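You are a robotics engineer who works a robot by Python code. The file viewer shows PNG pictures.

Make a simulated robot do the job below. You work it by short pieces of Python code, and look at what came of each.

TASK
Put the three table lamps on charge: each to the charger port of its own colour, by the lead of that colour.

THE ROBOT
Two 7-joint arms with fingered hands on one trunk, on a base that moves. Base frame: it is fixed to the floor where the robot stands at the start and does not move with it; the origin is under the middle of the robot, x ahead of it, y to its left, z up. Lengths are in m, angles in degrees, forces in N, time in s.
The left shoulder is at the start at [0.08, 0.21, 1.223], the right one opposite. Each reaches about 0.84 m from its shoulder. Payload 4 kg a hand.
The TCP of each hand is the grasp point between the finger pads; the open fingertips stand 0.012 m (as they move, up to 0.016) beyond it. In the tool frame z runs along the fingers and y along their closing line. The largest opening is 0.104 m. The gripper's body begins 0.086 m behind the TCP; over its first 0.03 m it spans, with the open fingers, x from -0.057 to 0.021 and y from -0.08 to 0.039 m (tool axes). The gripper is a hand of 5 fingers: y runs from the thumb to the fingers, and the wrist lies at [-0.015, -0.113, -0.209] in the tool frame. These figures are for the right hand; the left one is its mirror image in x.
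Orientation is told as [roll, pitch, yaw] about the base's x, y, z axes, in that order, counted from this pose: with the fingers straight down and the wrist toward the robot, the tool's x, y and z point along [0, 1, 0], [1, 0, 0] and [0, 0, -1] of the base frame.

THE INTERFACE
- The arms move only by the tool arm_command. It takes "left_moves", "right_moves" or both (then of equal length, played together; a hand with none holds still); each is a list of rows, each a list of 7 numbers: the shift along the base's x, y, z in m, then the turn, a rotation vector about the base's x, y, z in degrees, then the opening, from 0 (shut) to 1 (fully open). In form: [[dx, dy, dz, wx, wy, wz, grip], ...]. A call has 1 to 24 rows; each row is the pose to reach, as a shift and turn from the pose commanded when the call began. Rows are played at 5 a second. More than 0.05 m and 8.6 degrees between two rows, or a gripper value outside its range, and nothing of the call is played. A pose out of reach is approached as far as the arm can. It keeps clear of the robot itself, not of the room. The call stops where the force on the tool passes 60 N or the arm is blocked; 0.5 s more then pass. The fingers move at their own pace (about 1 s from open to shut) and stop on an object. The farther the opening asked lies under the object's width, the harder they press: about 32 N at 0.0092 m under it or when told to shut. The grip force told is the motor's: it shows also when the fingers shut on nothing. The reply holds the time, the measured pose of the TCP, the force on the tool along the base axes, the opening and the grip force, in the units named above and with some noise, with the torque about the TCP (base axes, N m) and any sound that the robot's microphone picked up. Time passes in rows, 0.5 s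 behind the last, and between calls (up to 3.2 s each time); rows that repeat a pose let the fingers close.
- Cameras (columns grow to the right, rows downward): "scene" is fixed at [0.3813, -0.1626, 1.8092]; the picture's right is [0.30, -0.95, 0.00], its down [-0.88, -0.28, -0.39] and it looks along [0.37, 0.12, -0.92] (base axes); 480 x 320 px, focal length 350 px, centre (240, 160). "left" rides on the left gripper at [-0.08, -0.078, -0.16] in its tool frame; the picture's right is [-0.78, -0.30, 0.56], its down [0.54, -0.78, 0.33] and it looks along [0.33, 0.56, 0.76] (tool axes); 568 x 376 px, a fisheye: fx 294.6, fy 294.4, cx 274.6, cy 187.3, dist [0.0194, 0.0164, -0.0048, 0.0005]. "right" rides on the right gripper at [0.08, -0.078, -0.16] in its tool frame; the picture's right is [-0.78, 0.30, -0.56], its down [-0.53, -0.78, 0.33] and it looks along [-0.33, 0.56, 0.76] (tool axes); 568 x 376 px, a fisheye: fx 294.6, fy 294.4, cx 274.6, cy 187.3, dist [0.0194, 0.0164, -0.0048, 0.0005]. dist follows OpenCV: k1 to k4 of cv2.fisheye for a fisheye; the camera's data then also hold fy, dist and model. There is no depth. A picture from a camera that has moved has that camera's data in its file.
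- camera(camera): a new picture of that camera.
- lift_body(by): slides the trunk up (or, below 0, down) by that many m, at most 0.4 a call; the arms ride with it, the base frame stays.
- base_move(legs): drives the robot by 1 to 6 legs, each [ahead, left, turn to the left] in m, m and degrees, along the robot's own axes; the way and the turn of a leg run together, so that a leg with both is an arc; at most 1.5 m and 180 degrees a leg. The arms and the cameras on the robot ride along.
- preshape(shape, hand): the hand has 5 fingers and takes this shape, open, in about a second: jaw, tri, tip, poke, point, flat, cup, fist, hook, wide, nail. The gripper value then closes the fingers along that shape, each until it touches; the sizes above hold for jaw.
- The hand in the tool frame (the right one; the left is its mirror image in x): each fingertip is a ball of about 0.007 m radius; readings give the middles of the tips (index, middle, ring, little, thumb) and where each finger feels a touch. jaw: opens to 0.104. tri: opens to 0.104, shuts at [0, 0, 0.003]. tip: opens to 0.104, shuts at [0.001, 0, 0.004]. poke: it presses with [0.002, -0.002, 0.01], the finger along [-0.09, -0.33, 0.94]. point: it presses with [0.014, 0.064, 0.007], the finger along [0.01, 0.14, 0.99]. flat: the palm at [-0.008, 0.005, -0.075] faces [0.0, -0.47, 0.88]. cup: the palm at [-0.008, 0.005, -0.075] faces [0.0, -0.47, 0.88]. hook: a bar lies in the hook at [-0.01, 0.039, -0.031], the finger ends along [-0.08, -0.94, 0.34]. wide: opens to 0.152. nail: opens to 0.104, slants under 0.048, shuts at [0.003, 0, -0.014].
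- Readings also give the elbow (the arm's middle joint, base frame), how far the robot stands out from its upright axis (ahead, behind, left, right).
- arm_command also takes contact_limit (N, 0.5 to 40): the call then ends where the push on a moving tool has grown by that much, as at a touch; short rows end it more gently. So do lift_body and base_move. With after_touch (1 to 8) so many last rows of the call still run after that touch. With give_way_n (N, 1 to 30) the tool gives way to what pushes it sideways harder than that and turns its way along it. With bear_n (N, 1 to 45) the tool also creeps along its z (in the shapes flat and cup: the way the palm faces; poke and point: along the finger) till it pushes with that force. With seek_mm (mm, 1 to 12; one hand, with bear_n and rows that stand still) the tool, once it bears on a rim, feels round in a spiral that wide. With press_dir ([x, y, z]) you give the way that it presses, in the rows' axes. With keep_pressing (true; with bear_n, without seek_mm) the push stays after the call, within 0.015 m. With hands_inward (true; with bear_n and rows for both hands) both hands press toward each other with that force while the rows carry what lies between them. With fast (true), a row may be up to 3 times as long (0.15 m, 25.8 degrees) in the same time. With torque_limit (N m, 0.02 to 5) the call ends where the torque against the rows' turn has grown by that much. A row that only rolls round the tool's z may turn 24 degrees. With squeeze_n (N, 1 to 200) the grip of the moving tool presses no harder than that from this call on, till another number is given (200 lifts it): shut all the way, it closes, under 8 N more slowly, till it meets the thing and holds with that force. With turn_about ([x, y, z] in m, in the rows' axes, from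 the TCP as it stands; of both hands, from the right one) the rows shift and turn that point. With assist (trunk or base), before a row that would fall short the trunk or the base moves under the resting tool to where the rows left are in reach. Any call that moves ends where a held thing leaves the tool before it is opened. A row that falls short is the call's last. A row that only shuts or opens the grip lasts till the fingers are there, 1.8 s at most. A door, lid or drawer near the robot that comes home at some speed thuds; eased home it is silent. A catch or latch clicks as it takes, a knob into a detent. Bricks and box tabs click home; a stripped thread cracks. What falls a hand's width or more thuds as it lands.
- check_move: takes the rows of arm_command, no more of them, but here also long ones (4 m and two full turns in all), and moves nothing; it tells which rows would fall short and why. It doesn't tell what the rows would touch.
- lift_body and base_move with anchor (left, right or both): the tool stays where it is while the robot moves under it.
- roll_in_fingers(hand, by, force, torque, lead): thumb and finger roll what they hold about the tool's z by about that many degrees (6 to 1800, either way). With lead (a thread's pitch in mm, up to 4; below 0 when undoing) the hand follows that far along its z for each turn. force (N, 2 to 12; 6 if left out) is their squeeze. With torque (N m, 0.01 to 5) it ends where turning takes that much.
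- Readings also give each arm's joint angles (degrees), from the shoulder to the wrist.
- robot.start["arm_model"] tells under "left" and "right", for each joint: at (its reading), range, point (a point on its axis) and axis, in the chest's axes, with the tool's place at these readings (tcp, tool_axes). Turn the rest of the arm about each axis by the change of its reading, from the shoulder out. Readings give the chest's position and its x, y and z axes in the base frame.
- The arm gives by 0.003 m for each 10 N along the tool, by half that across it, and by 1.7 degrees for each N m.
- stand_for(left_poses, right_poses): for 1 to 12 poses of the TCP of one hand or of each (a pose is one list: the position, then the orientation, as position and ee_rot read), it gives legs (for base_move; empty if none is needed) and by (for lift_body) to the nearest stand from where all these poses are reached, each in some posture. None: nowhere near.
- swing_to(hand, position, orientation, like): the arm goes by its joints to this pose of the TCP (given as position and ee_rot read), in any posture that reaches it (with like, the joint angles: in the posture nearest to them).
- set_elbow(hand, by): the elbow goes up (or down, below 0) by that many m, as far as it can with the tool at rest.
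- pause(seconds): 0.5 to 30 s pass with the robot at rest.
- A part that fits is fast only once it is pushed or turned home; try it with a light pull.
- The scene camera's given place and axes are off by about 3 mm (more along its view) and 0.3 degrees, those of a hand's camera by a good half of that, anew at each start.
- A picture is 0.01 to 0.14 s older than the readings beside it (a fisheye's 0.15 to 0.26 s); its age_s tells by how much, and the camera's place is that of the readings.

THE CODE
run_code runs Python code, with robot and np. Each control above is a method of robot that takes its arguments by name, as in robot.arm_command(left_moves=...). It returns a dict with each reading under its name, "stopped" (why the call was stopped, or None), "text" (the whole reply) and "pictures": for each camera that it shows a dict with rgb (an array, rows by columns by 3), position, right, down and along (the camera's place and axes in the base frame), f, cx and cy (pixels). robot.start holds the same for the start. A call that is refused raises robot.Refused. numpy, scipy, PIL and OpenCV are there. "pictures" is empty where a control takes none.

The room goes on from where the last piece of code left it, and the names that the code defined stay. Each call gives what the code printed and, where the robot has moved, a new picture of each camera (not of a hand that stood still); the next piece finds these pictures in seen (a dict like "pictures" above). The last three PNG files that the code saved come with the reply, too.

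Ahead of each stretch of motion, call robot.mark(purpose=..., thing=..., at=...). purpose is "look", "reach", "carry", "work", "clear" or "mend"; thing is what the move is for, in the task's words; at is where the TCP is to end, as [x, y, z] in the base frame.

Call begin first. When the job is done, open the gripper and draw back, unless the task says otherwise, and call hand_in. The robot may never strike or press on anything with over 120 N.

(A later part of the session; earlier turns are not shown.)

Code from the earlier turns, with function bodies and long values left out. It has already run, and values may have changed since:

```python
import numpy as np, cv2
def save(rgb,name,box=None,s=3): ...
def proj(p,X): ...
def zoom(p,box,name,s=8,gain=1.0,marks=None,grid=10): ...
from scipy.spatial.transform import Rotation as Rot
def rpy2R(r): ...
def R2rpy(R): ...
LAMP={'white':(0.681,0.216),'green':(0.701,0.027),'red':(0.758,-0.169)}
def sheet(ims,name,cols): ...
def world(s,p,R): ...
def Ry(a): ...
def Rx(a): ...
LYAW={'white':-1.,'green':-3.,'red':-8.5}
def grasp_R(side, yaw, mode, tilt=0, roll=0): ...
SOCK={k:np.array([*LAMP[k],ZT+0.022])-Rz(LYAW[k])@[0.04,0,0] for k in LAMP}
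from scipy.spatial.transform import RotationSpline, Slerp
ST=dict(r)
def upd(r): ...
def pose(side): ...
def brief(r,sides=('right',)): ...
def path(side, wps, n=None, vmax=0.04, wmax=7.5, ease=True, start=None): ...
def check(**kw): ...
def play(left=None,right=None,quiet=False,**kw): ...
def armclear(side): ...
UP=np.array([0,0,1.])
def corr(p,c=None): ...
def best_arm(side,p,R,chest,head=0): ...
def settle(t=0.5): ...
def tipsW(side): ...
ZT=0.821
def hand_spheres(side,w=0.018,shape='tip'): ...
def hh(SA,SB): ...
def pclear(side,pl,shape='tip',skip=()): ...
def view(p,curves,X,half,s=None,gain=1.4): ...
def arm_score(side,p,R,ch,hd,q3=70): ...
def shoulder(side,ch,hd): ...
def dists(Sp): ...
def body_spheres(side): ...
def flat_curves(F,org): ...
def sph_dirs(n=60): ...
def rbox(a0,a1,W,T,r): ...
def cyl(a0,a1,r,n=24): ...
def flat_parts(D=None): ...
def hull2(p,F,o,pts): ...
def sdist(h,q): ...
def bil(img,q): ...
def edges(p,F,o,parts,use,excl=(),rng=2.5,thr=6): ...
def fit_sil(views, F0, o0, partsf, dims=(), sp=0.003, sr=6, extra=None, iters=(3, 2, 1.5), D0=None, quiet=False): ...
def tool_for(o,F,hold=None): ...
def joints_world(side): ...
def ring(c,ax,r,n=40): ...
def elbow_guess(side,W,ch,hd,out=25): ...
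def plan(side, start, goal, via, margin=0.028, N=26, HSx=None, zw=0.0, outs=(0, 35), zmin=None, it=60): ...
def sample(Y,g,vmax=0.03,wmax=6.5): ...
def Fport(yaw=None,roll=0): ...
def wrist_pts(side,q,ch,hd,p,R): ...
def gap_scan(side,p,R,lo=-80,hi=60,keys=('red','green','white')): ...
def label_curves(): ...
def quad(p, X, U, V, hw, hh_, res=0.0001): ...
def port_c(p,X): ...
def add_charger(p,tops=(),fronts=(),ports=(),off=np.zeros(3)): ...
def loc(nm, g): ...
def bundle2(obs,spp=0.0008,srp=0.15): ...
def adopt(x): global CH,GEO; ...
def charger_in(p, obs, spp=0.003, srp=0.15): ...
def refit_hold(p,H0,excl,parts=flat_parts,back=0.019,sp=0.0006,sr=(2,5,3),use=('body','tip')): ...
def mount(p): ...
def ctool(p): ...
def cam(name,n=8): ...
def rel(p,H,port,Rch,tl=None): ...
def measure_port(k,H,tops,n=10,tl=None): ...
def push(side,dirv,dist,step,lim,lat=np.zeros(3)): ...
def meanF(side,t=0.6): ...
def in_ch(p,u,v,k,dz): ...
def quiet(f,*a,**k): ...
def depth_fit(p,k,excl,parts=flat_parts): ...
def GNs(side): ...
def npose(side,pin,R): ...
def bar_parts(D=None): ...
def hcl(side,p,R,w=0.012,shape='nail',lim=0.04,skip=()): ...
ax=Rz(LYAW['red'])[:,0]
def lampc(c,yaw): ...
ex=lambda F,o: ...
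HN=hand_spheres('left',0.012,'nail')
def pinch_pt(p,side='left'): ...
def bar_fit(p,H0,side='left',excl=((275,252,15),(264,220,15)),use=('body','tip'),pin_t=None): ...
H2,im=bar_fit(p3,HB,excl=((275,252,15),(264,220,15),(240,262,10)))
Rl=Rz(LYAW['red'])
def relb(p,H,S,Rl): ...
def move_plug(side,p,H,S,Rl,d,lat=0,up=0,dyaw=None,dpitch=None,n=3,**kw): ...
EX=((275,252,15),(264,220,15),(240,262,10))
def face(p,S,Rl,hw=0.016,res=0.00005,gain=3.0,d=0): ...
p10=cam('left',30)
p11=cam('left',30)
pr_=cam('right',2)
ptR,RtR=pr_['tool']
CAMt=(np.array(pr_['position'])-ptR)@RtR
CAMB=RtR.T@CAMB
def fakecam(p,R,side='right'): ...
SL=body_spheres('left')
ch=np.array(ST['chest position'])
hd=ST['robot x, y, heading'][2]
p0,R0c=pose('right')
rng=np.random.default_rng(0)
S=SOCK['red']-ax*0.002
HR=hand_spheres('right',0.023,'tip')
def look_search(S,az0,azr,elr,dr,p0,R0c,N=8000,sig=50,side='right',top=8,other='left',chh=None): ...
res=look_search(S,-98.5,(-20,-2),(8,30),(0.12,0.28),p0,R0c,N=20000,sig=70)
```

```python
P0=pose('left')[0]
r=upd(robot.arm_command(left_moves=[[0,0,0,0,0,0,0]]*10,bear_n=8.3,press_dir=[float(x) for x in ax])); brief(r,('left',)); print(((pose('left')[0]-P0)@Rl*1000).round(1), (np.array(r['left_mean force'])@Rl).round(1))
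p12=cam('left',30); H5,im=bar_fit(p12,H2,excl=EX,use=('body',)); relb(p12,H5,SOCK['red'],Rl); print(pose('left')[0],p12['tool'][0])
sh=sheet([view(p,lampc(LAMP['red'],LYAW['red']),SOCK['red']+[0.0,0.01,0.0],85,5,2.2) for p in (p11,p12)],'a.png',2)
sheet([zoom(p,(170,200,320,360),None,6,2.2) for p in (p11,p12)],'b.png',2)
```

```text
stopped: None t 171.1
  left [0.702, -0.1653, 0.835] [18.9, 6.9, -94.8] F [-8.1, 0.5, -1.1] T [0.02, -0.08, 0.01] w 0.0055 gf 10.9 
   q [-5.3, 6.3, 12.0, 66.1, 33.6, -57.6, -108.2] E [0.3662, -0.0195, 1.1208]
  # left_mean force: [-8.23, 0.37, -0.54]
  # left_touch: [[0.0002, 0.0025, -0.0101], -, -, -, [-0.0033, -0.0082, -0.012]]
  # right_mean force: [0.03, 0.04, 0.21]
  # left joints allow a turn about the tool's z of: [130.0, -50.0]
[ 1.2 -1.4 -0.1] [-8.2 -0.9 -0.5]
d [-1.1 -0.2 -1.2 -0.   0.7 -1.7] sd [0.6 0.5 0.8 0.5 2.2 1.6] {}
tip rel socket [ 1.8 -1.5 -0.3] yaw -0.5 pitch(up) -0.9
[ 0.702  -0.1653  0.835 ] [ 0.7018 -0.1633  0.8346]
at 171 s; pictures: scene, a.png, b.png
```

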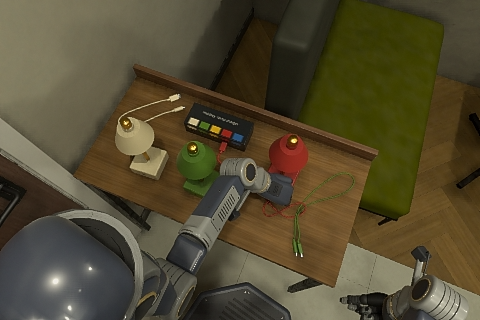

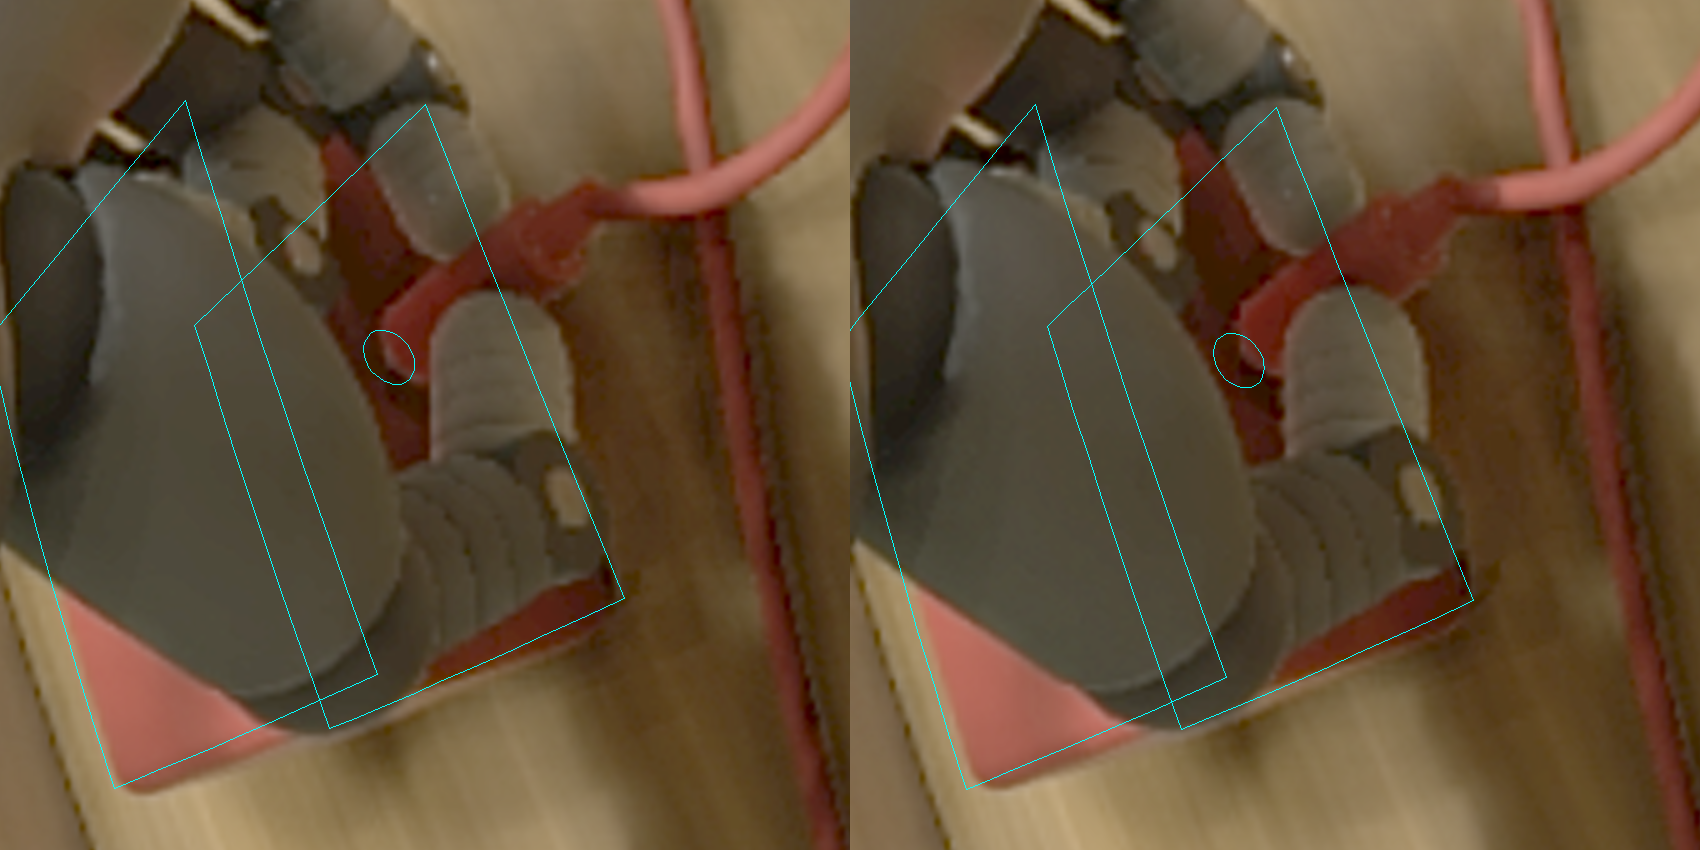

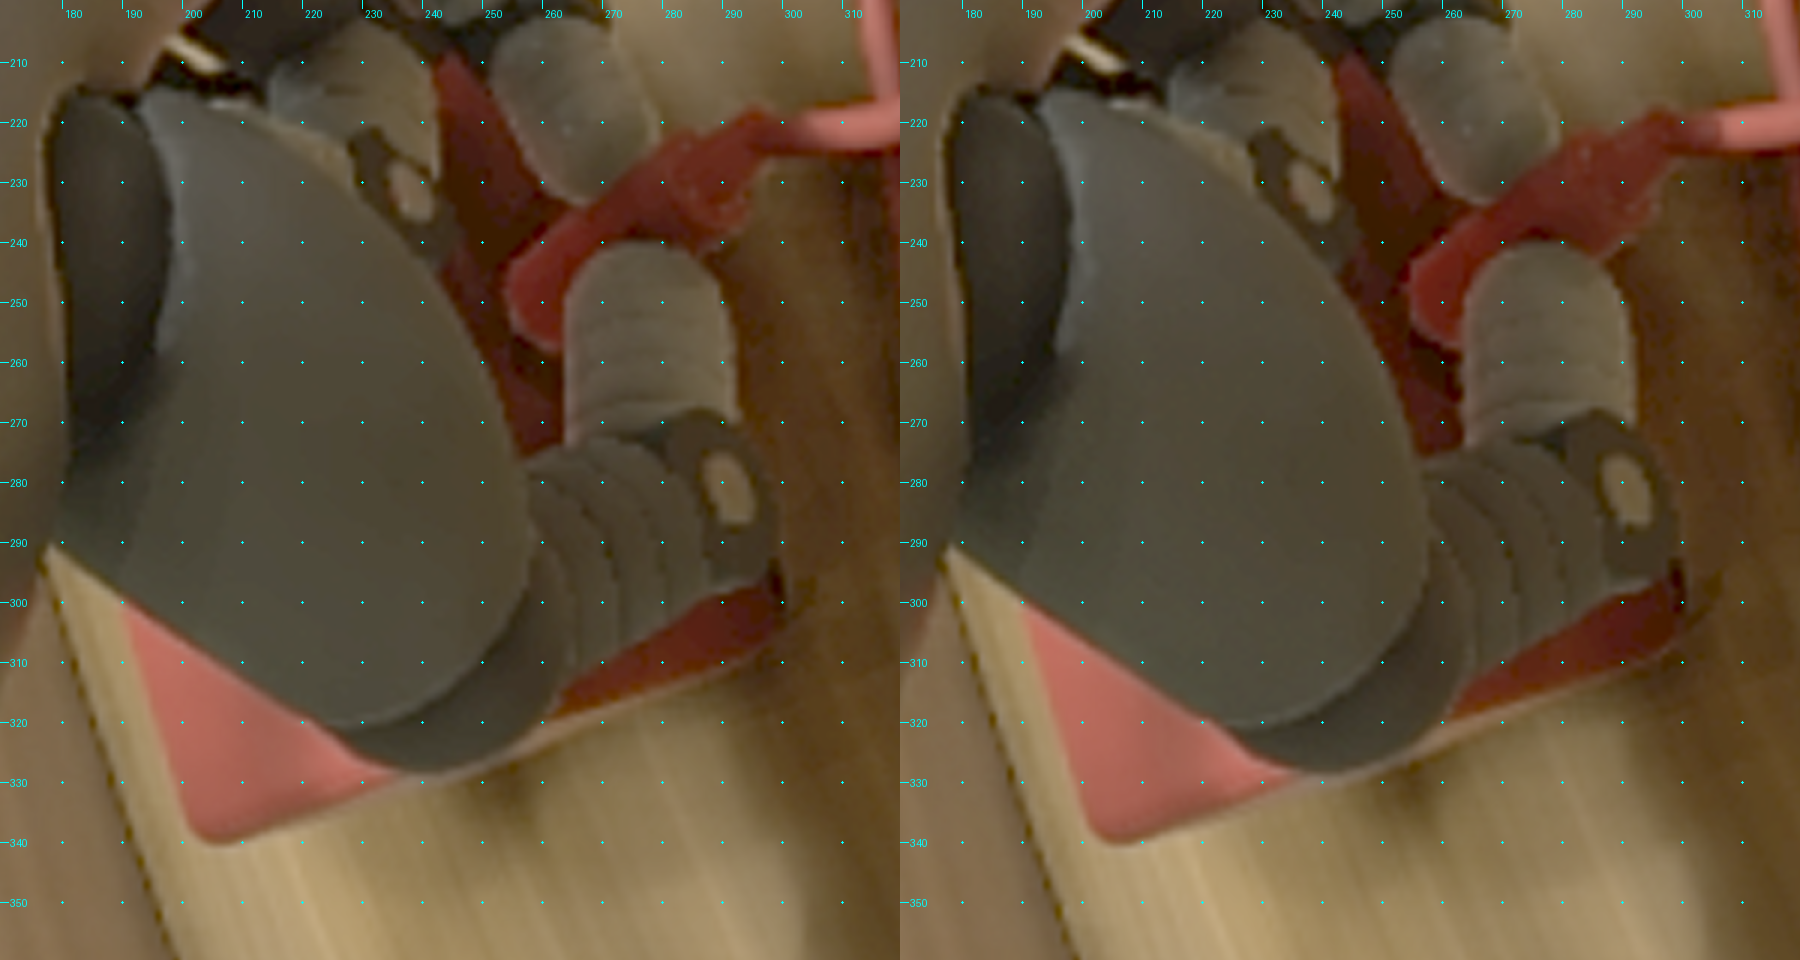

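```python
SL=np.r_[body_spheres('left')[:-len(HN)],world(hand_spheres('left',0.012,'nail'),*pose('left'))]
HR0=hand_spheres('right',0.002,'tip'); lc=np.r_[LAMP['red'],ZT+0.043]; res=[]
ch=np.array(ST['chest position']);hd=ST['robot x, y, heading'][2]
for xl in (-0.015,0.0,0.015,0.028):
  for yaw in range(30,150,10):
    for ro in (-50,-40,-30,-20,-10,0):
      for pi in (-30,-20,-10,0,10,20):
        R=rpy2R([ro,pi,yaw]); 
        if R[2,2]>-0.6: continue
        c=lc+Rl@[xl,-0.03,0.007]; p=c-R@[0.0005,0,0.0037]; Sp=world(HR0,p,R); D=dists(Sp)
        c1=min(D['red'].min(),D['table'].min()); c2=hh(Sp,SL)[0]
        if c1<0.008 or c2<0.004 or np.delete(D['red_base'],[0,1,2,12,13,14]).min()<-0.002: continue
        a=arm_score('right',p,R,ch,hd,q3=80)
        if a is None: continue
        q=fakecam(p,R); v=(S-q['position']); d=np.linalg.norm(v); t=np.clip((SL[:,:3]-q['position'])@v/d,0,d); occ=(np.linalg.norm(SL[:,:3]-q['position']-t[:,None]*v/d,axis=1)-SL[:,3]).min()
        res.append((min(c1,c2,0.02)+min(occ,0.004),xl,[ro,pi,yaw],int(c1*1000),int(c2*1000),int(occ*1000),round(d,2),int(np.degrees(np.arctan2(-v[1],-v[0]))),int(np.degrees(np.arcsin(-v[2]/d))),proj(q,S)[0].round(),a[1].round()))
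res.sort(key=lambda a:-a[0]); print(len(res))
for r_ in res[:15]: print(r_[1:])
```

```text
7
(0.028, [0, -30, 40], 17, 19, -4, np.float64(0.18), -143, 45, array([140., 235.]), array([ -25.,   32.,   -1.,   21.,  110.,  -29., -124.]))
(0.015, [0, -30, 40], 10, 10, -6, np.float64(0.19), -147, 43, array([158., 235.]), array([ -26.,   29.,   -1.,   27.,  107.,  -28., -120.]))
(0.028, [0, -20, 40], 12, 16, -11, np.float64(0.19), -143, 55, array([141., 234.]), array([-27.,  34.,  -0.,  27.,  75., -24., -89.]))
(0.028, [-10, -30, 50], 9, 12, -10, np.float64(0.18), -143, 40, array([144., 213.]), array([ -25.,   32.,   -1.,   21.,  110.,  -30., -134.]))
(0.015, [0, -30, 30], 10, 6, -8, np.float64(0.18), -159, 46, array([158., 249.]), array([ -30.,   24.,   -3.,   33.,  126.,  -15., -131.]))
(0.028, [0, -30, 30], 15, 7, -12, np.float64(0.17), -156, 48, array([141., 254.]), array([ -29.,   28.,   -3.,   29.,  128.,  -17., -133.]))
(0.028, [0, -20, 30], 11, 5, -14, np.float64(0.18), -157, 58, array([140., 253.]), array([-36.,  30.,  11.,  33.,  59., -15., -74.]))
at 171 s; pictures: none, as the robot has not moved
```

```python
res=look_search(S,-98.5,(-14,-3),(10,26),(0.14,0.24),np.array([0.57,-0.22,0.92]),rpy2R([-105,65,160]),N=20000,sig=22,top=0)
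out=[]
for r_ in res:
    q=fakecam(r_[1],r_[2]); v=(S-q['position']); d=np.linalg.norm(v); t=np.clip((SL[:,:3]-q['position'])@v/d,0,d); occ=(np.linalg.norm(SL[:,:3]-q['position']-t[:,None]*v/d,axis=1)-SL[:,3]).min()
    ang=np.degrees(Rot.from_matrix(r_[2]@R0c.T).magnitude())
    if occ>0.003: out.append((d*6+ang/100+np.linalg.norm(r_[1]-p0),r_,occ,ang))
out.sort(key=lambda a:a[0])
for s_,r_,occ,ang in out[:8]: print('%.2f'%s_,r_[1].round(3),R2rpy(r_[2]).round(),'d %.2f ang %d uv %d %d az %d el %d'%r_[3:9],r_[9][1].round(),round(occ,3),round(ang),round(hh(world(HR,r_[1],r_[2]),SL)[0],3))
```

```text
649
1.95 [ 0.58  -0.16   0.911] [-106.   52.  161.] d 0.18 ang 13 uv 41 147 az -104 el 17 [-20.  28.  -2.  22.  69. -85.  89.] 0.003 58 0.046
1.95 [ 0.591 -0.17   0.89 ] [-81.  49. 178.] d 0.20 ang 20 uv 64 217 az -102 el 20 [-22.  27.  -1.  32.  57. -82. 108.] 0.003 50 0.033
2.02 [ 0.582 -0.176  0.911] [-81.  34. 180.] d 0.20 ang 33 uv 34 247 az -102 el 19 [-18.  33.  -8.  25.  62. -92. 117.] 0.003 57 0.039
2.04 [ 0.592 -0.163  0.916] [-107.   51.  155.] d 0.19 ang 14 uv 64 146 az -104 el 16 [-18.  27.  -3.  24.  73. -84.  91.] 0.004 61 0.035
2.06 [ 0.579 -0.153  0.898] [-87.  36. 168.] d 0.19 ang 32 uv 34 260 az -111 el 12 [-23.  27.   1.  27.  65. -85. 114.] 0.004 64 0.039
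2.06 [ 0.592 -0.173  0.921] [-94.  45. 167.] d 0.20 ang 20 uv 54 174 az -102 el 19 [-17.  28.  -4.  29.  67. -88. 104.] 0.003 58 0.034
2.06 [ 0.579 -0.171  0.926] [-117.   52.  150.] d 0.19 ang 14 uv 51 113 az -105 el 15 [-18.  27.   2.  22.  71. -88.  82.] 0.004 64 0.051
2.10 [ 0.589 -0.178  0.941] [-103.   42.  162.] d 0.20 ang 22 uv 41 142 az -102 el 18 [-15.  30.  -6.  24.  72. -92.  99.] 0.004 64 0.04
at 171 s; pictures: none, as the robot has not moved
```

```python
pL=np.array([0.586,-0.178,0.918]); RL=rpy2R([-98,51,165])
q=fakecam(pL,RL); print(q['position'],proj(q,S))
pl=path('right',[(pL,RL,0.22)],vmax=0.04); pclear('right',pl); print([int(hh(world(HR,p,R),SL)[0]*1000) for p,R,g in pl]); check(right=pl)
v=(S-q['position']); d=np.linalg.norm(v); t=np.clip((SL[:,:3]-q['position'])@v/d,0,d); print((np.linalg.norm(SL[:,:3]-q['position']-t[:,None]*v/d,axis=1)-SL[:,3]).min())
```

```text
[ 0.6716 -0.3535  0.9137] [[ 57.5267 158.5922]]
right 9 108:table 100:table 92:table 83:table 74:table 66:table 60:table 55:table 51:table
[240, 217, 189, 158, 126, 96, 73, 55, 41]
every row is in reach
right fingertips at the last pose, as now bent (base frame): [[0.577, -0.172, 0.903], [0.574, -0.225, 0.922], [0.563, -0.232, 0.934], [0.554, -0.238, 0.941], [0.599, -0.179, 0.933]]
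0.002868984292517458
at 171 s; pictures: scene
```

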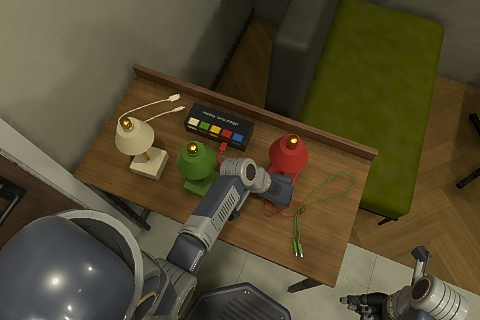

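```python
robot.mark(purpose='look',thing='red lead, lamp plug: how deep it sits',at=[float(x) for x in pL])
r=play(right=pl); settle(); print(ST['left_mean force'])
q1=cam('right',30); u,v=proj(corr(q1),S)[0]; zoom(q1,(int(u)-40,int(v)-45,int(u)+60,int(v)+45),'a.png',10,2.0)
```

```text
stopped: None t 174.0
  right [0.5863, -0.179, 0.9172] [-97.6, 51.1, 165.3] F [0.7, 0.9, 0.4] T [0.02, -0.04, 0.0] w 0.0218 gf 0.0 
   q [-1.3, 27.1, -42.3, 33.6, 90.0, -79.7, 100.4] E [0.3592, -0.4635, 1.1491]
  # left_touch: [[-0.0002, 0.0031, -0.0086], -, -, -, [-0.0014, -0.008, -0.0123]]
  # right joints allow a turn about the tool's z of: [10.0, -120.0]
[-7.15, 0.47, -0.94]
at 174 s; pictures: scene, right, a.png
```

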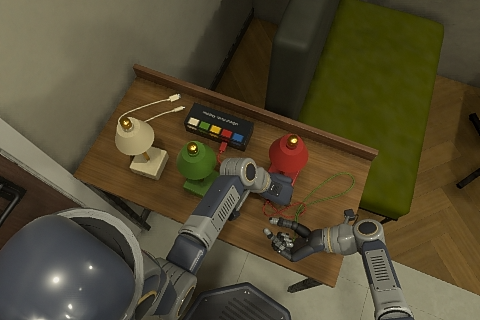

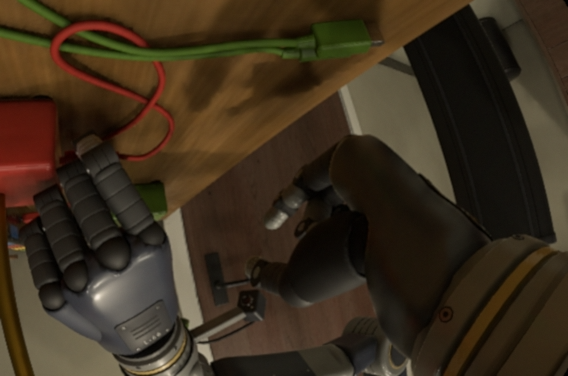

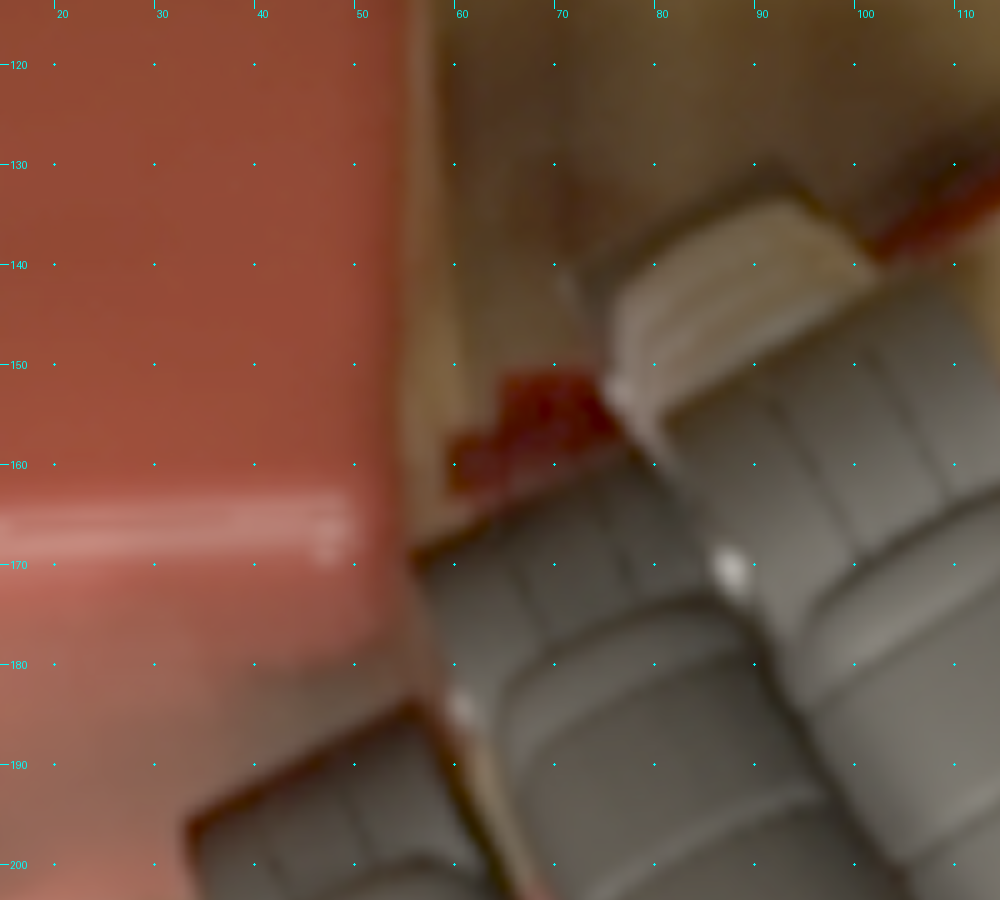

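```python
ch=np.array(ST['chest position']);hd=ST['robot x, y, heading'][2]; pc_,Rc_=pose('right'); qc=np.array(ST['right_joint angles'])
def brace_search(ch,hd,N=30000):
    rng=np.random.default_rng(1); res=[]; Sh=shoulder('right',ch,hd); wt=np.array([-0.015,-0.1135,-0.2093])
    Rs=Rot.random(N*12,random_state=1).as_matrix()
    for R in Rs:
        if R[2,2]>-0.35: continue
        xl=rng.uniform(-0.02,0.03); c=lc+Rl@[xl,-0.028,0.007]; p=c-R@[0.0005,0,0.0037]; W=p+R@wt
        if np.linalg.norm(W-Sh)>0.582: continue
        Sp=world(HR0,p,R); c2=hh(Sp,SL)[0]
        if c2<0.008: continue
        D=dists(Sp); c1=min(D['red'].min(),D['table'].min())
        if c1<0.01 or np.delete(D['red_base'],[0,1,2,12,13,14]).min()<0.0: continue
        r=best_arm('right',p,R,ch,hd)
        if r is None: continue
        Q,E,c_,lim=r; m=(lim>8)&(Q[:,1]>0)&(np.abs(Q[:,2])<80)
        if not m.any(): continue
        dq=np.abs(Q[m]-qc).max(1); i=dq.argmin()
        res.append((np.degrees(Rot.from_matrix(R@Rc_.T).magnitude()),p,R,xl,c1,c2,Q[m][i]))
        if len(res)>400: break
    res.sort(key=lambda a:a[0]); print(len(res))
    for r_ in res[:8]: print('ang %d'%r_[0],r_[1].round(3),R2rpy(r_[2]).round(),'xl %.3f c1 %.3f c2 %.3f'%r_[3:6],r_[6].round(),r_[2][:,2].round(2))
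    return res
resb=brace_search(ch,hd,10000)
```

```text
110
ang 54 [ 0.767 -0.203  0.872] [  15.   65. -103.] xl 0.017 c1 0.017 c2 0.008 [-18.  38. -37.  28.  49. -39. 121.] [ 0.45  0.8  -0.41]
ang 58 [ 0.763 -0.203  0.873] [  11.   55. -100.] xl 0.013 c1 0.014 c2 0.011 [-19.  47. -60.  23.  59. -45. 126.] [ 0.32  0.76 -0.57]
ang 59 [ 0.756 -0.202  0.873] [ 15.  57. -87.] xl 0.005 c1 0.011 c2 0.013 [-18.  45. -51.  23.  57. -45. 110.] [ 0.22  0.82 -0.53]
ang 59 [ 0.764 -0.203  0.872] [ 26.  61. -82.] xl 0.014 c1 0.014 c2 0.016 [-17.  39. -38.  27.  49. -39. 107.] [ 0.33  0.84 -0.43]
ang 60 [ 0.771 -0.204  0.872] [ 30.  61. -77.] xl 0.021 c1 0.018 c2 0.021 [-19.  40. -31.  25.  48. -38. 101.] [ 0.32  0.85 -0.42]
ang 61 [ 0.773 -0.204  0.873] [ 22.  57. -93.] xl 0.023 c1 0.019 c2 0.011 [-16.  43. -57.  28.  50. -38. 131.] [ 0.42  0.76 -0.51]
ang 62 [ 0.76  -0.202  0.873] [ 28.  58. -82.] xl 0.010 c1 0.012 c2 0.009 [-14.  38. -50.  33.  47. -37. 120.] [ 0.37  0.81 -0.46]
ang 65 [ 0.763 -0.203  0.873] [ 33.  56. -78.] xl 0.013 c1 0.013 c2 0.008 [-12.  38. -56.  34.  44. -34. 126.] [ 0.4   0.79 -0.47]
at 174 s; pictures: none, as the robot has not moved
```

```python
best=None
for r_ in resb:
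    sc=min(r_[4],r_[5],0.018)*1000-r_[0]/12-r_[2][2,2]*18+min(r_[6][3],30)/6
    if r_[0]<90 and (best is None or sc>best[0]): best=(sc,r_)
r_=best[1]; pBr,RBr=r_[1],r_[2]; print(r_[0],pBr,R2rpy(RBr),r_[3:],RBr.round(2))
Rm=lambda t:Slerp([0,1],Rot.from_matrix([Rc_,RBr]))(t).as_matrix()
pl=path('right',[([0.625,-0.25,0.92],Rm(0.25),0.15),([0.72,-0.275,0.91],Rm(0.7),0.05),(pBr+[0,-0.018,0.016],RBr,0.0),(pBr+[0,0,0.008],RBr,0.0)],vmax=0.03)
pclear('right',pl); print([int(hh(world(HR,p,R),SL)[0]*1000) for p,R,g in pl]); check(right=pl+[(pBr-[0,0,0.004],RBr,0)])
q=fakecam(pBr,RBr); print(q['position'],proj(q,S))
```

```text
82.02444682638361 [ 0.7788 -0.2053  0.873 ] [ 35.2424  41.4662 -51.6344] (0.02811183862736274, np.float64(0.020163885491211796), np.float64(0.02227654216954637), array([-19.7064,  44.1405, -44.6305,  22.0281,  45.5123, -35.103 ,
        88.1434])) [[ 0.88  0.47  0.12]
 [ 0.21 -0.59  0.78]
 [ 0.43 -0.66 -0.61]]
right 14 52:table 54:table 55:table 57:table 59:table 61:table 62:table 62:table 63:table 57:red_bas 40:red_bas 24:red_bas 10:red_bas 0:red_bas
[41, 41, 45, 47, 47, 48, 46, 43, 42, 40, 38, 35, 31, 21]
every row is in reach
right fingertips at the last pose, as now bent (base frame): [[0.789, -0.211, 0.856], [0.764, -0.241, 0.897], [0.748, -0.248, 0.897], [0.737, -0.256, 0.897], [0.77, -0.19, 0.881]]
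[ 0.795  -0.2685  1.0571] [[284.9315 321.7971]]
at 174 s; pictures: scene
```

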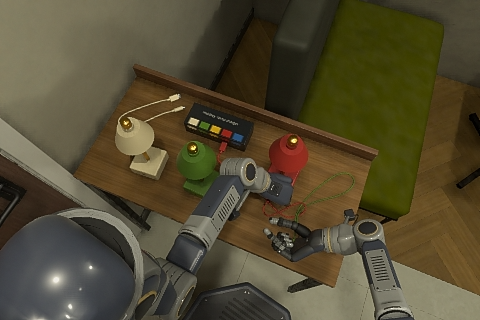

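```python
pB2=pBr+Rl@[-0.007,0.003,0]
pl=path('right',[([0.625,-0.25,0.92],Rm(0.25),0.15),([0.72,-0.275,0.912],Rm(0.7),0.05),(pB2+[0,-0.018,0.02],RBr,0.0),(pB2+[0,0,0.011],RBr,0.0)],vmax=0.03)
robot.mark(purpose='reach',thing='red lamp, to hold it still',at=[float(x) for x in pB2])
r=play(right=pl); print(tipsW('right')[[0,4]].round(4)); print(ST['left_force'])
r=push('right',-UP,0.014,0.003,2.5); print(tipsW('right')[[0,4]].round(4),ST['right_touch'])
q2=cam('right',4); save(q2['rgb'],'r.png',s=2)
```

```text
stopped: None t 177.8
  right [0.7747, -0.1994, 0.8819] [34.9, 41.9, -51.9] F [-0.8, -0.1, 0.1] T [0.0, 0.0, 0.0] w 0.0 gf 12.1 
   q [-15.6, 44.3, -57.6, 29.0, 48.5, -36.9, 96.8] E [0.4453, -0.4366, 1.1995]
  # left_touch: [[-0.0022, 0.0036, -0.0086], [0.019, 0.025, -0.0267], -, -, [-0.0008, -0.008, -0.0109]]
  # right joints allow a turn about the tool's z of: [20.0, -30.0]
[[ 0.781  -0.1988  0.8779]
 [ 0.7742 -0.1954  0.8819]]
[-5.3, 2.2, -0.8]
moved along 5.6 mm stop: stopped in row 5 (right hand): the force on the tool changed F [-0.5, -0.3, 0.5] []
[[ 0.7802 -0.1984  0.8731]
 [ 0.7715 -0.195   0.8763]] [[0.0007, 0.0045, 0.0044], None, None, None, [0.0004, -0.0051, 0.0031]]
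at 179 s; pictures: scene, right, r.png
```

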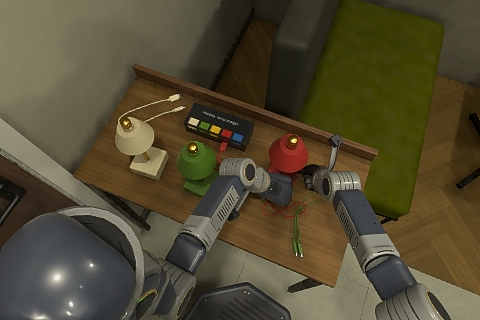

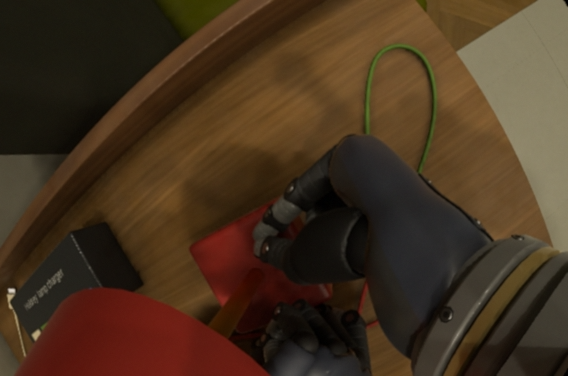

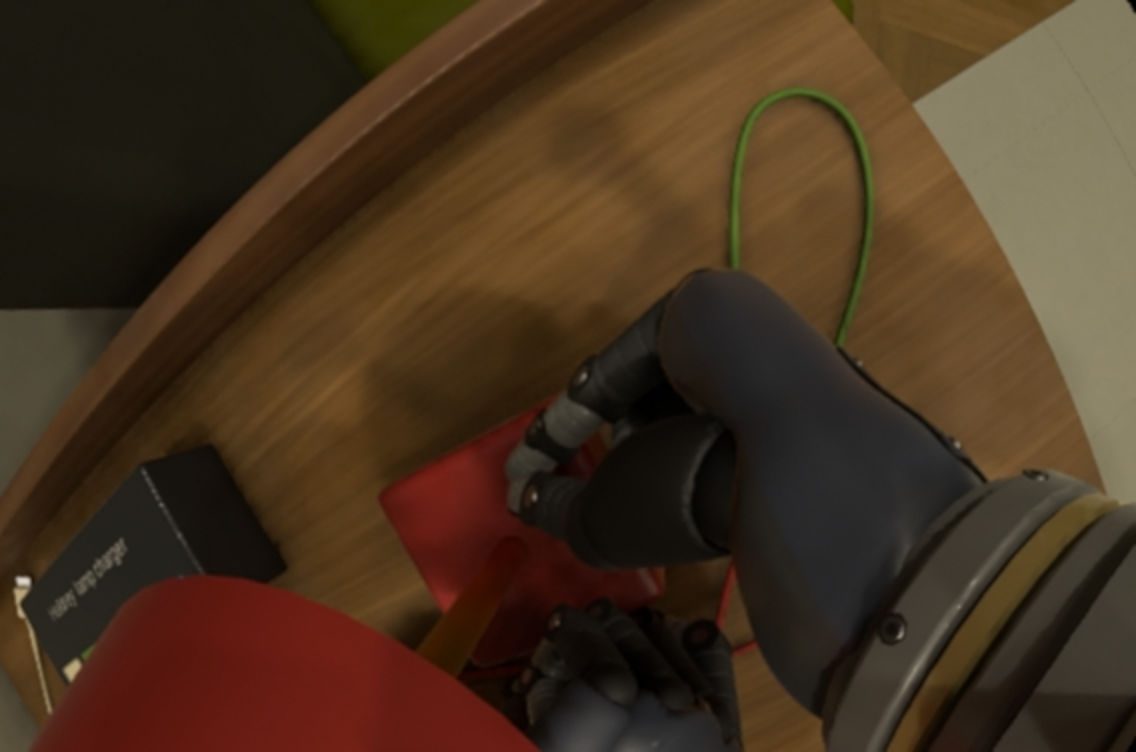

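```python
r=upd(robot.arm_command(right_moves=[[0,0,0,0,0,0,0]]*6,bear_n=12,press_dir=[0,0,-1],keep_pressing=True)); brief(r,('right','left')); print(ST['chest position'])
p13=cam('left',20); H5,im=bar_fit(p13,H2,excl=EX,use=('body',)); relb(p13,H5,SOCK['red'],Rl); print(pose('left')[0],p13['tool'][0])
pl_,Rl_=pose('left'); print((pl_+Rl_@[0.019,0.025,-0.0267]-SOCK['red'])@Rl)
sheet([zoom(p,(170,160,320,360),None,5,2.2) for p in (p12,p13)],'b.png',2)
```

```text
stopped: None t 180.8
  right [0.7775, -0.2002, 0.8726] [35.6, 41.8, -51.5] F [2.9, -1.9, 10.6] T [-0.01, 0.0, -0.03] w 0.0 gf 11.7 
   q [-18.3, 44.9, -55.5, 23.8, 51.4, -33.9, 92.9] E [0.4445, -0.4263, 1.2017]
  left [0.7024, -0.1649, 0.8344] [19.2, 7.0, -94.7] F [-2.8, 0.0, -0.5] T [0.01, 0.0, -0.02] w 0.0049 gf 11.1 
   q [-5.3, 6.0, 12.0, 66.5, 33.7, -57.4, -108.2] E [0.3644, -0.0231, 1.1234]
  # left_mean force: [-2.84, 1.25, -0.98]
  # left_touch: [[-0.0003, 0.0028, -0.0093], -, -, -, [-0.0011, -0.0075, -0.0117]]
  # right_mean force: [-0.63, -2.6, 8.77]
  # right_still pressing with: 12
  # right joints allow a turn about the tool's z of: [20.0, -30.0]
[0.2236, -0.1957, 1.4214]
d [-1.  -0.7 -0.7 -0.  -0.5 -2.3] sd [0.6 0.4 0.7 0.5 2.  1.4] {}
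tip rel socket [ 3.6 -2.   0.4] yaw -1.2 pitch(up) 0.3
[ 0.7024 -0.1649  0.8344] [ 0.7035 -0.1635  0.8347]
[-0.003  -0.0315  0.0188]
at 181 s; pictures: scene, right, b.png
```

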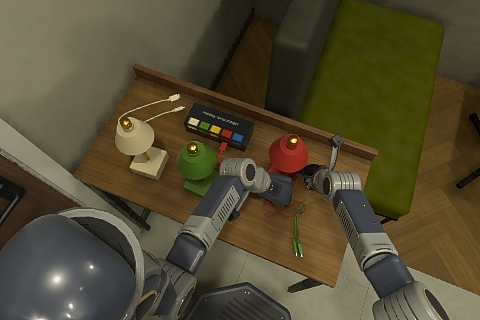

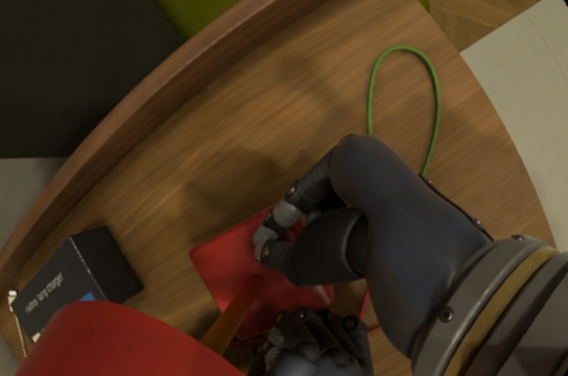

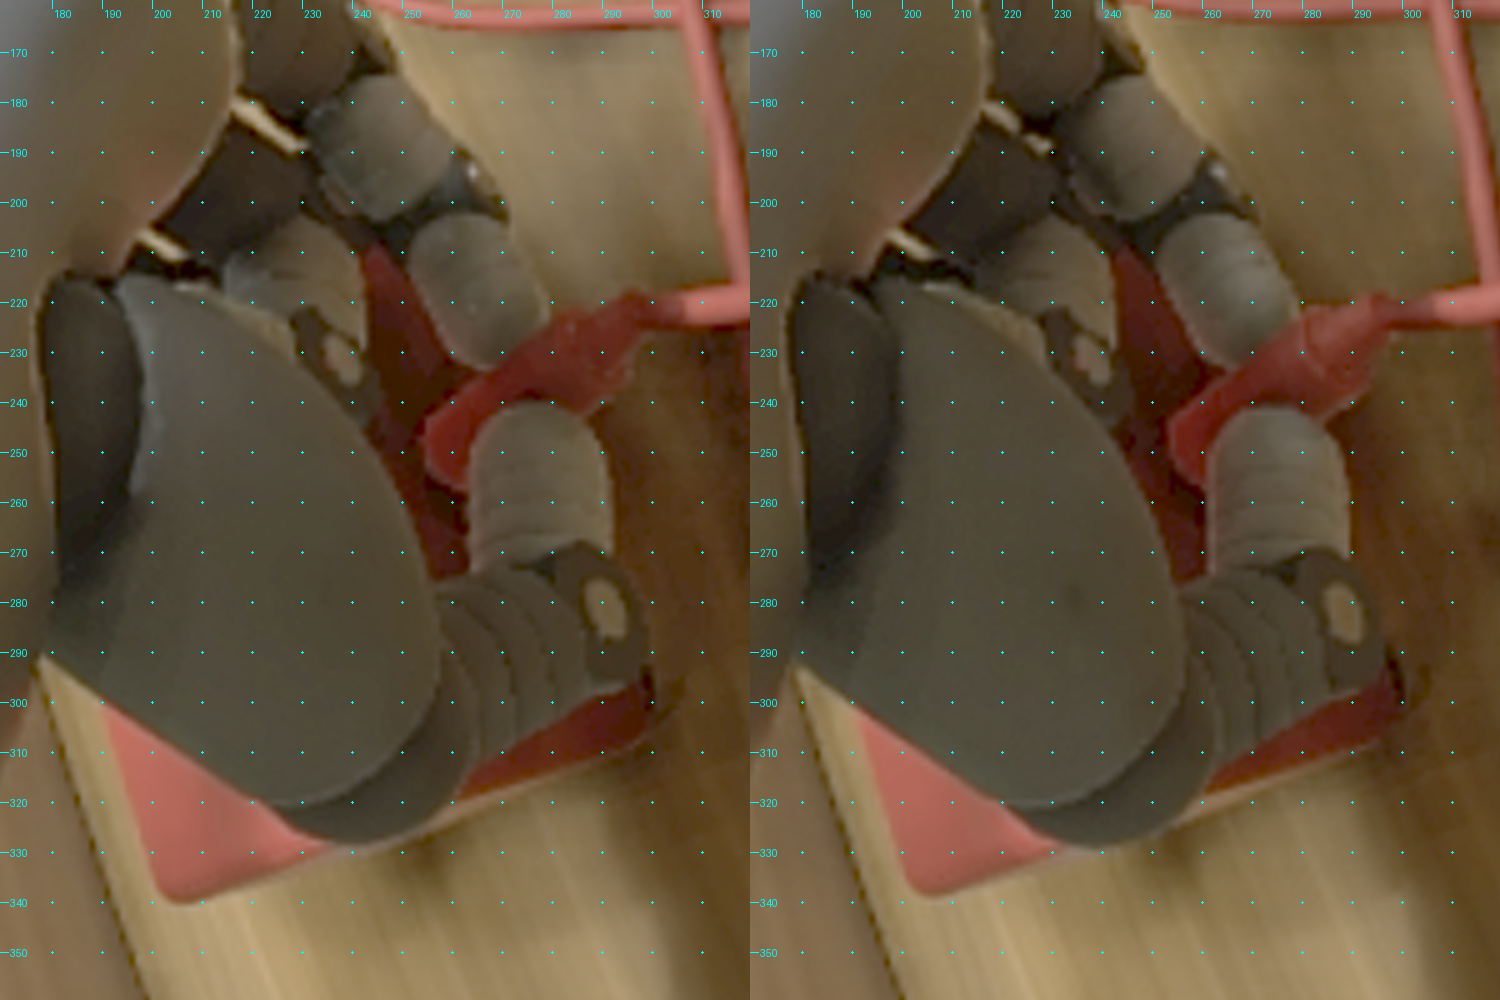

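```python
pl_,Rl_=pose('left'); tp=tipsW('left'); pinW=(tp[0]+tp[4])/2
dR=Rl@Rx(-2)@Ry(-10)@Rl.T; Rn=dR@Rl_; pn=pinW+dR@(pl_-pinW)-ax*0.001
print(R2rpy(Rn),hcl('left',pn,Rn),hcl('left',pl_,Rl_)); armclear('left')
a=arm_score('left',pn,Rn,np.array(ST['chest position']),hd); print(a)
pl=path('left',[(pn,Rn,0.0)],n=3); check(left=pl)
```

```text
[ 29.0644   4.2418 -93.5562] {'green': 28, 'red': 26, 'red_base': 9, 'table': 17} {'green': 35, 'red': 15, 'red_base': 4, 'table': 16}
left arm {'green': 17, 'red': 59}
left hand {'green': 35, 'red': 15, 'red_base': 4, 'table': 0}
(np.float64(28.386281462560916), array([ -26.4879,    0.8064,   32.2744,   68.4473,   42.7019,  -47.0581,
       -118.6452]), array([ 0.3376, -0.0123,  1.1213]), np.float64(0.031222587968423428), np.int64(1))
every row is in reach
left fingertips at the last pose, as now bent (base frame): [[0.694, -0.172, 0.846], [0.684, -0.165, 0.892], [0.695, -0.163, 0.906], [0.702, -0.165, 0.917], [0.696, -0.151, 0.85]]
at 181 s; pictures: scene
```

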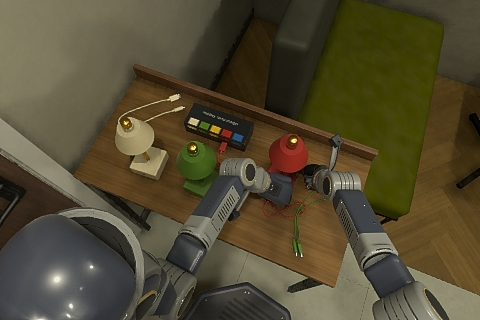

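```python
robot.mark(purpose='work',thing='red lead, lamp plug: press home',at=[0.709,-0.165,0.837])
dR=Rl@Rx(-0.5)@Ry(-10)@Rl.T; Rn=dR@Rl_; pn=pinW+dR@(pl_-pinW)-ax*0.0005
pl=path('left',[(pn,Rn,0.0)],n=4)
r=play(left=pl,squeeze_n=3); armclear('left')
r=upd(robot.arm_command(left_moves=[[0,0,0,0,0,0,0]]*3,squeeze_n=16)); brief(r,('left',))
p14=cam('left',20)
H6=(Rot.from_matrix(p14['tool'][1].T@p13['tool'][1]).as_matrix()@H5[0],p14['tool'][1].T@(p13['tool'][0]+p13['tool'][1]@H5[1]-p14['tool'][0]))
H6,im=bar_fit(p14,H6,excl=EX,use=('body',)); relb(p14,H6,SOCK['red'],Rl)
sheet([zoom(p14,(170,160,320,360),None,4,2.2),im],'b.png',2)
```

```text
stopped: None t 182.1
  left [0.7057, -0.1639, 0.8389] [29.0, 5.7, -93.8] F [-0.5, -0.8, -0.7] T [0.0, -0.02, -0.04] w 0.0054 gf 3.0 
   q [-6.1, 0.3, 11.4, 69.9, 40.7, -47.5, -116.8] E [0.3371, -0.0127, 1.1241]
  # left_touch: [[0.0003, 0.003, -0.0078], -, -, -, [-0.0039, -0.0077, -0.0108]]
  # right_still pressing with: 12
  # left joints allow a turn about the tool's z of: [100.0, -40.0]
left arm {'green': 19}
left hand {'green': 32, 'red': 24, 'red_base': 1, 'table': 5}
stopped: None t 182.9
  left [0.7056, -0.1637, 0.8388] [29.0, 5.7, -93.8] F [-1.5, -0.8, 0.1] T [0.01, 0.02, -0.01] w 0.0054 gf 6.9 
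   q [-6.0, 0.3, 11.4, 69.9, 40.6, -47.6, -116.7] E [0.3371, -0.0127, 1.1241]
  # left_mean force: [-1.51, -0.85, -0.58]
  # left_touch: [[-0.0007, 0.0041, -0.0083], -, -, -, [-0.002, -0.007, -0.0114]]
  # right_mean force: [1.69, -2.24, 11.51]
  # right_still pressing with: 12
  # left joints allow a turn about the tool's z of: [100.0, -40.0]
d [-0.4  0.1 -0.1 -0.  -0.4  1.3] sd [0.6 0.5 0.6 0.5 1.6 1.4] {}
tip rel socket [ 3.2 -1.8  0.5] yaw 0.1 pitch(up) 0.8
at 183 s; pictures: scene, left, b.png
```

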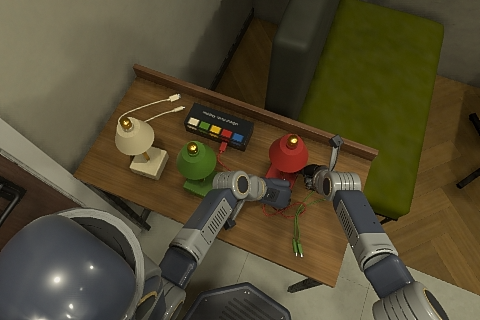

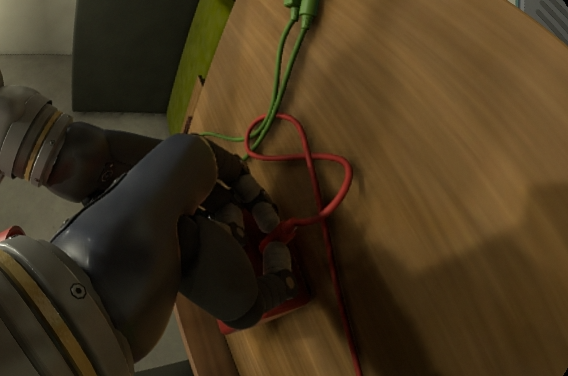

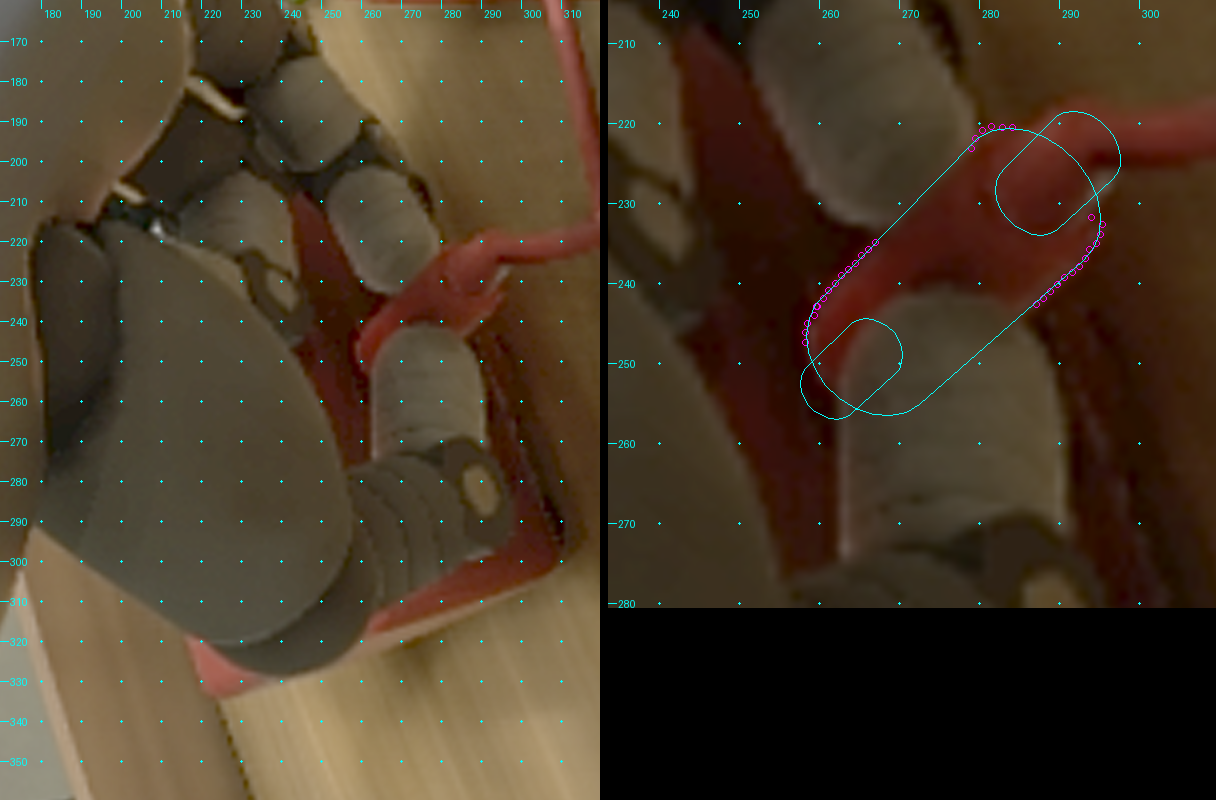

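```python
P0=pose('left')[0]; PR0=pose('right')[0]
r=upd(robot.arm_command(left_moves=[[0,0,0,0,0,0,0]]*10,bear_n=15,press_dir=[float(x) for x in ax])); brief(r,('left',)); print(((pose('left')[0]-P0)@Rl*1000).round(1), (np.array(r['left_force'])@Rl).round(1),((pose('right')[0]-PR0)@Rl*1000).round(1),r['right_force'])
p15=cam('left',20); H7,im=bar_fit(p15,H6,excl=EX,use=('body',)); relb(p15,H7,SOCK['red'],Rl)
sheet([zoom(p,(200,190,330,345),None,6,2.4) for p in (p14,p15)],'b.png',2)
```

```text
stopped: None t 185.1
  left [0.7104, -0.1662, 0.8378] [29.1, 5.6, -94.0] F [-15.2, 3.7, 2.0] T [-0.04, -0.24, -0.15] w 0.0063 gf 16.2 
   q [-5.8, 1.9, 11.6, 68.1, 40.7, -47.8, -117.5] E [0.347, -0.0132, 1.1218]
  # left_mean force: [-11.09, 1.59, 1.91]
  # left_touch: [[-0.0005, 0.0032, -0.0094], [0.0162, 0.0249, -0.0246], -, -, [-0.0024, -0.0084, -0.009]]
  # right_mean force: [3.44, -2.58, 11.06]
  # right_still pressing with: 12
  # left joints allow a turn about the tool's z of: [90.0, -50.0]
[ 5.1 -1.8 -1. ] [-15.6   1.4   2. ] [-0.2 -0.   0. ] [3.1, -2.4, 11.4]
d [-0.6  0.7  0.1 -0.  -3.3  0.4] sd [0.7 0.7 1.2 0.5 3.2 2.1] {}
tip rel socket [ 7.4 -1.9  1.5] yaw -0.0 pitch(up) 4.3
at 185 s; pictures: scene, left, b.png
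```

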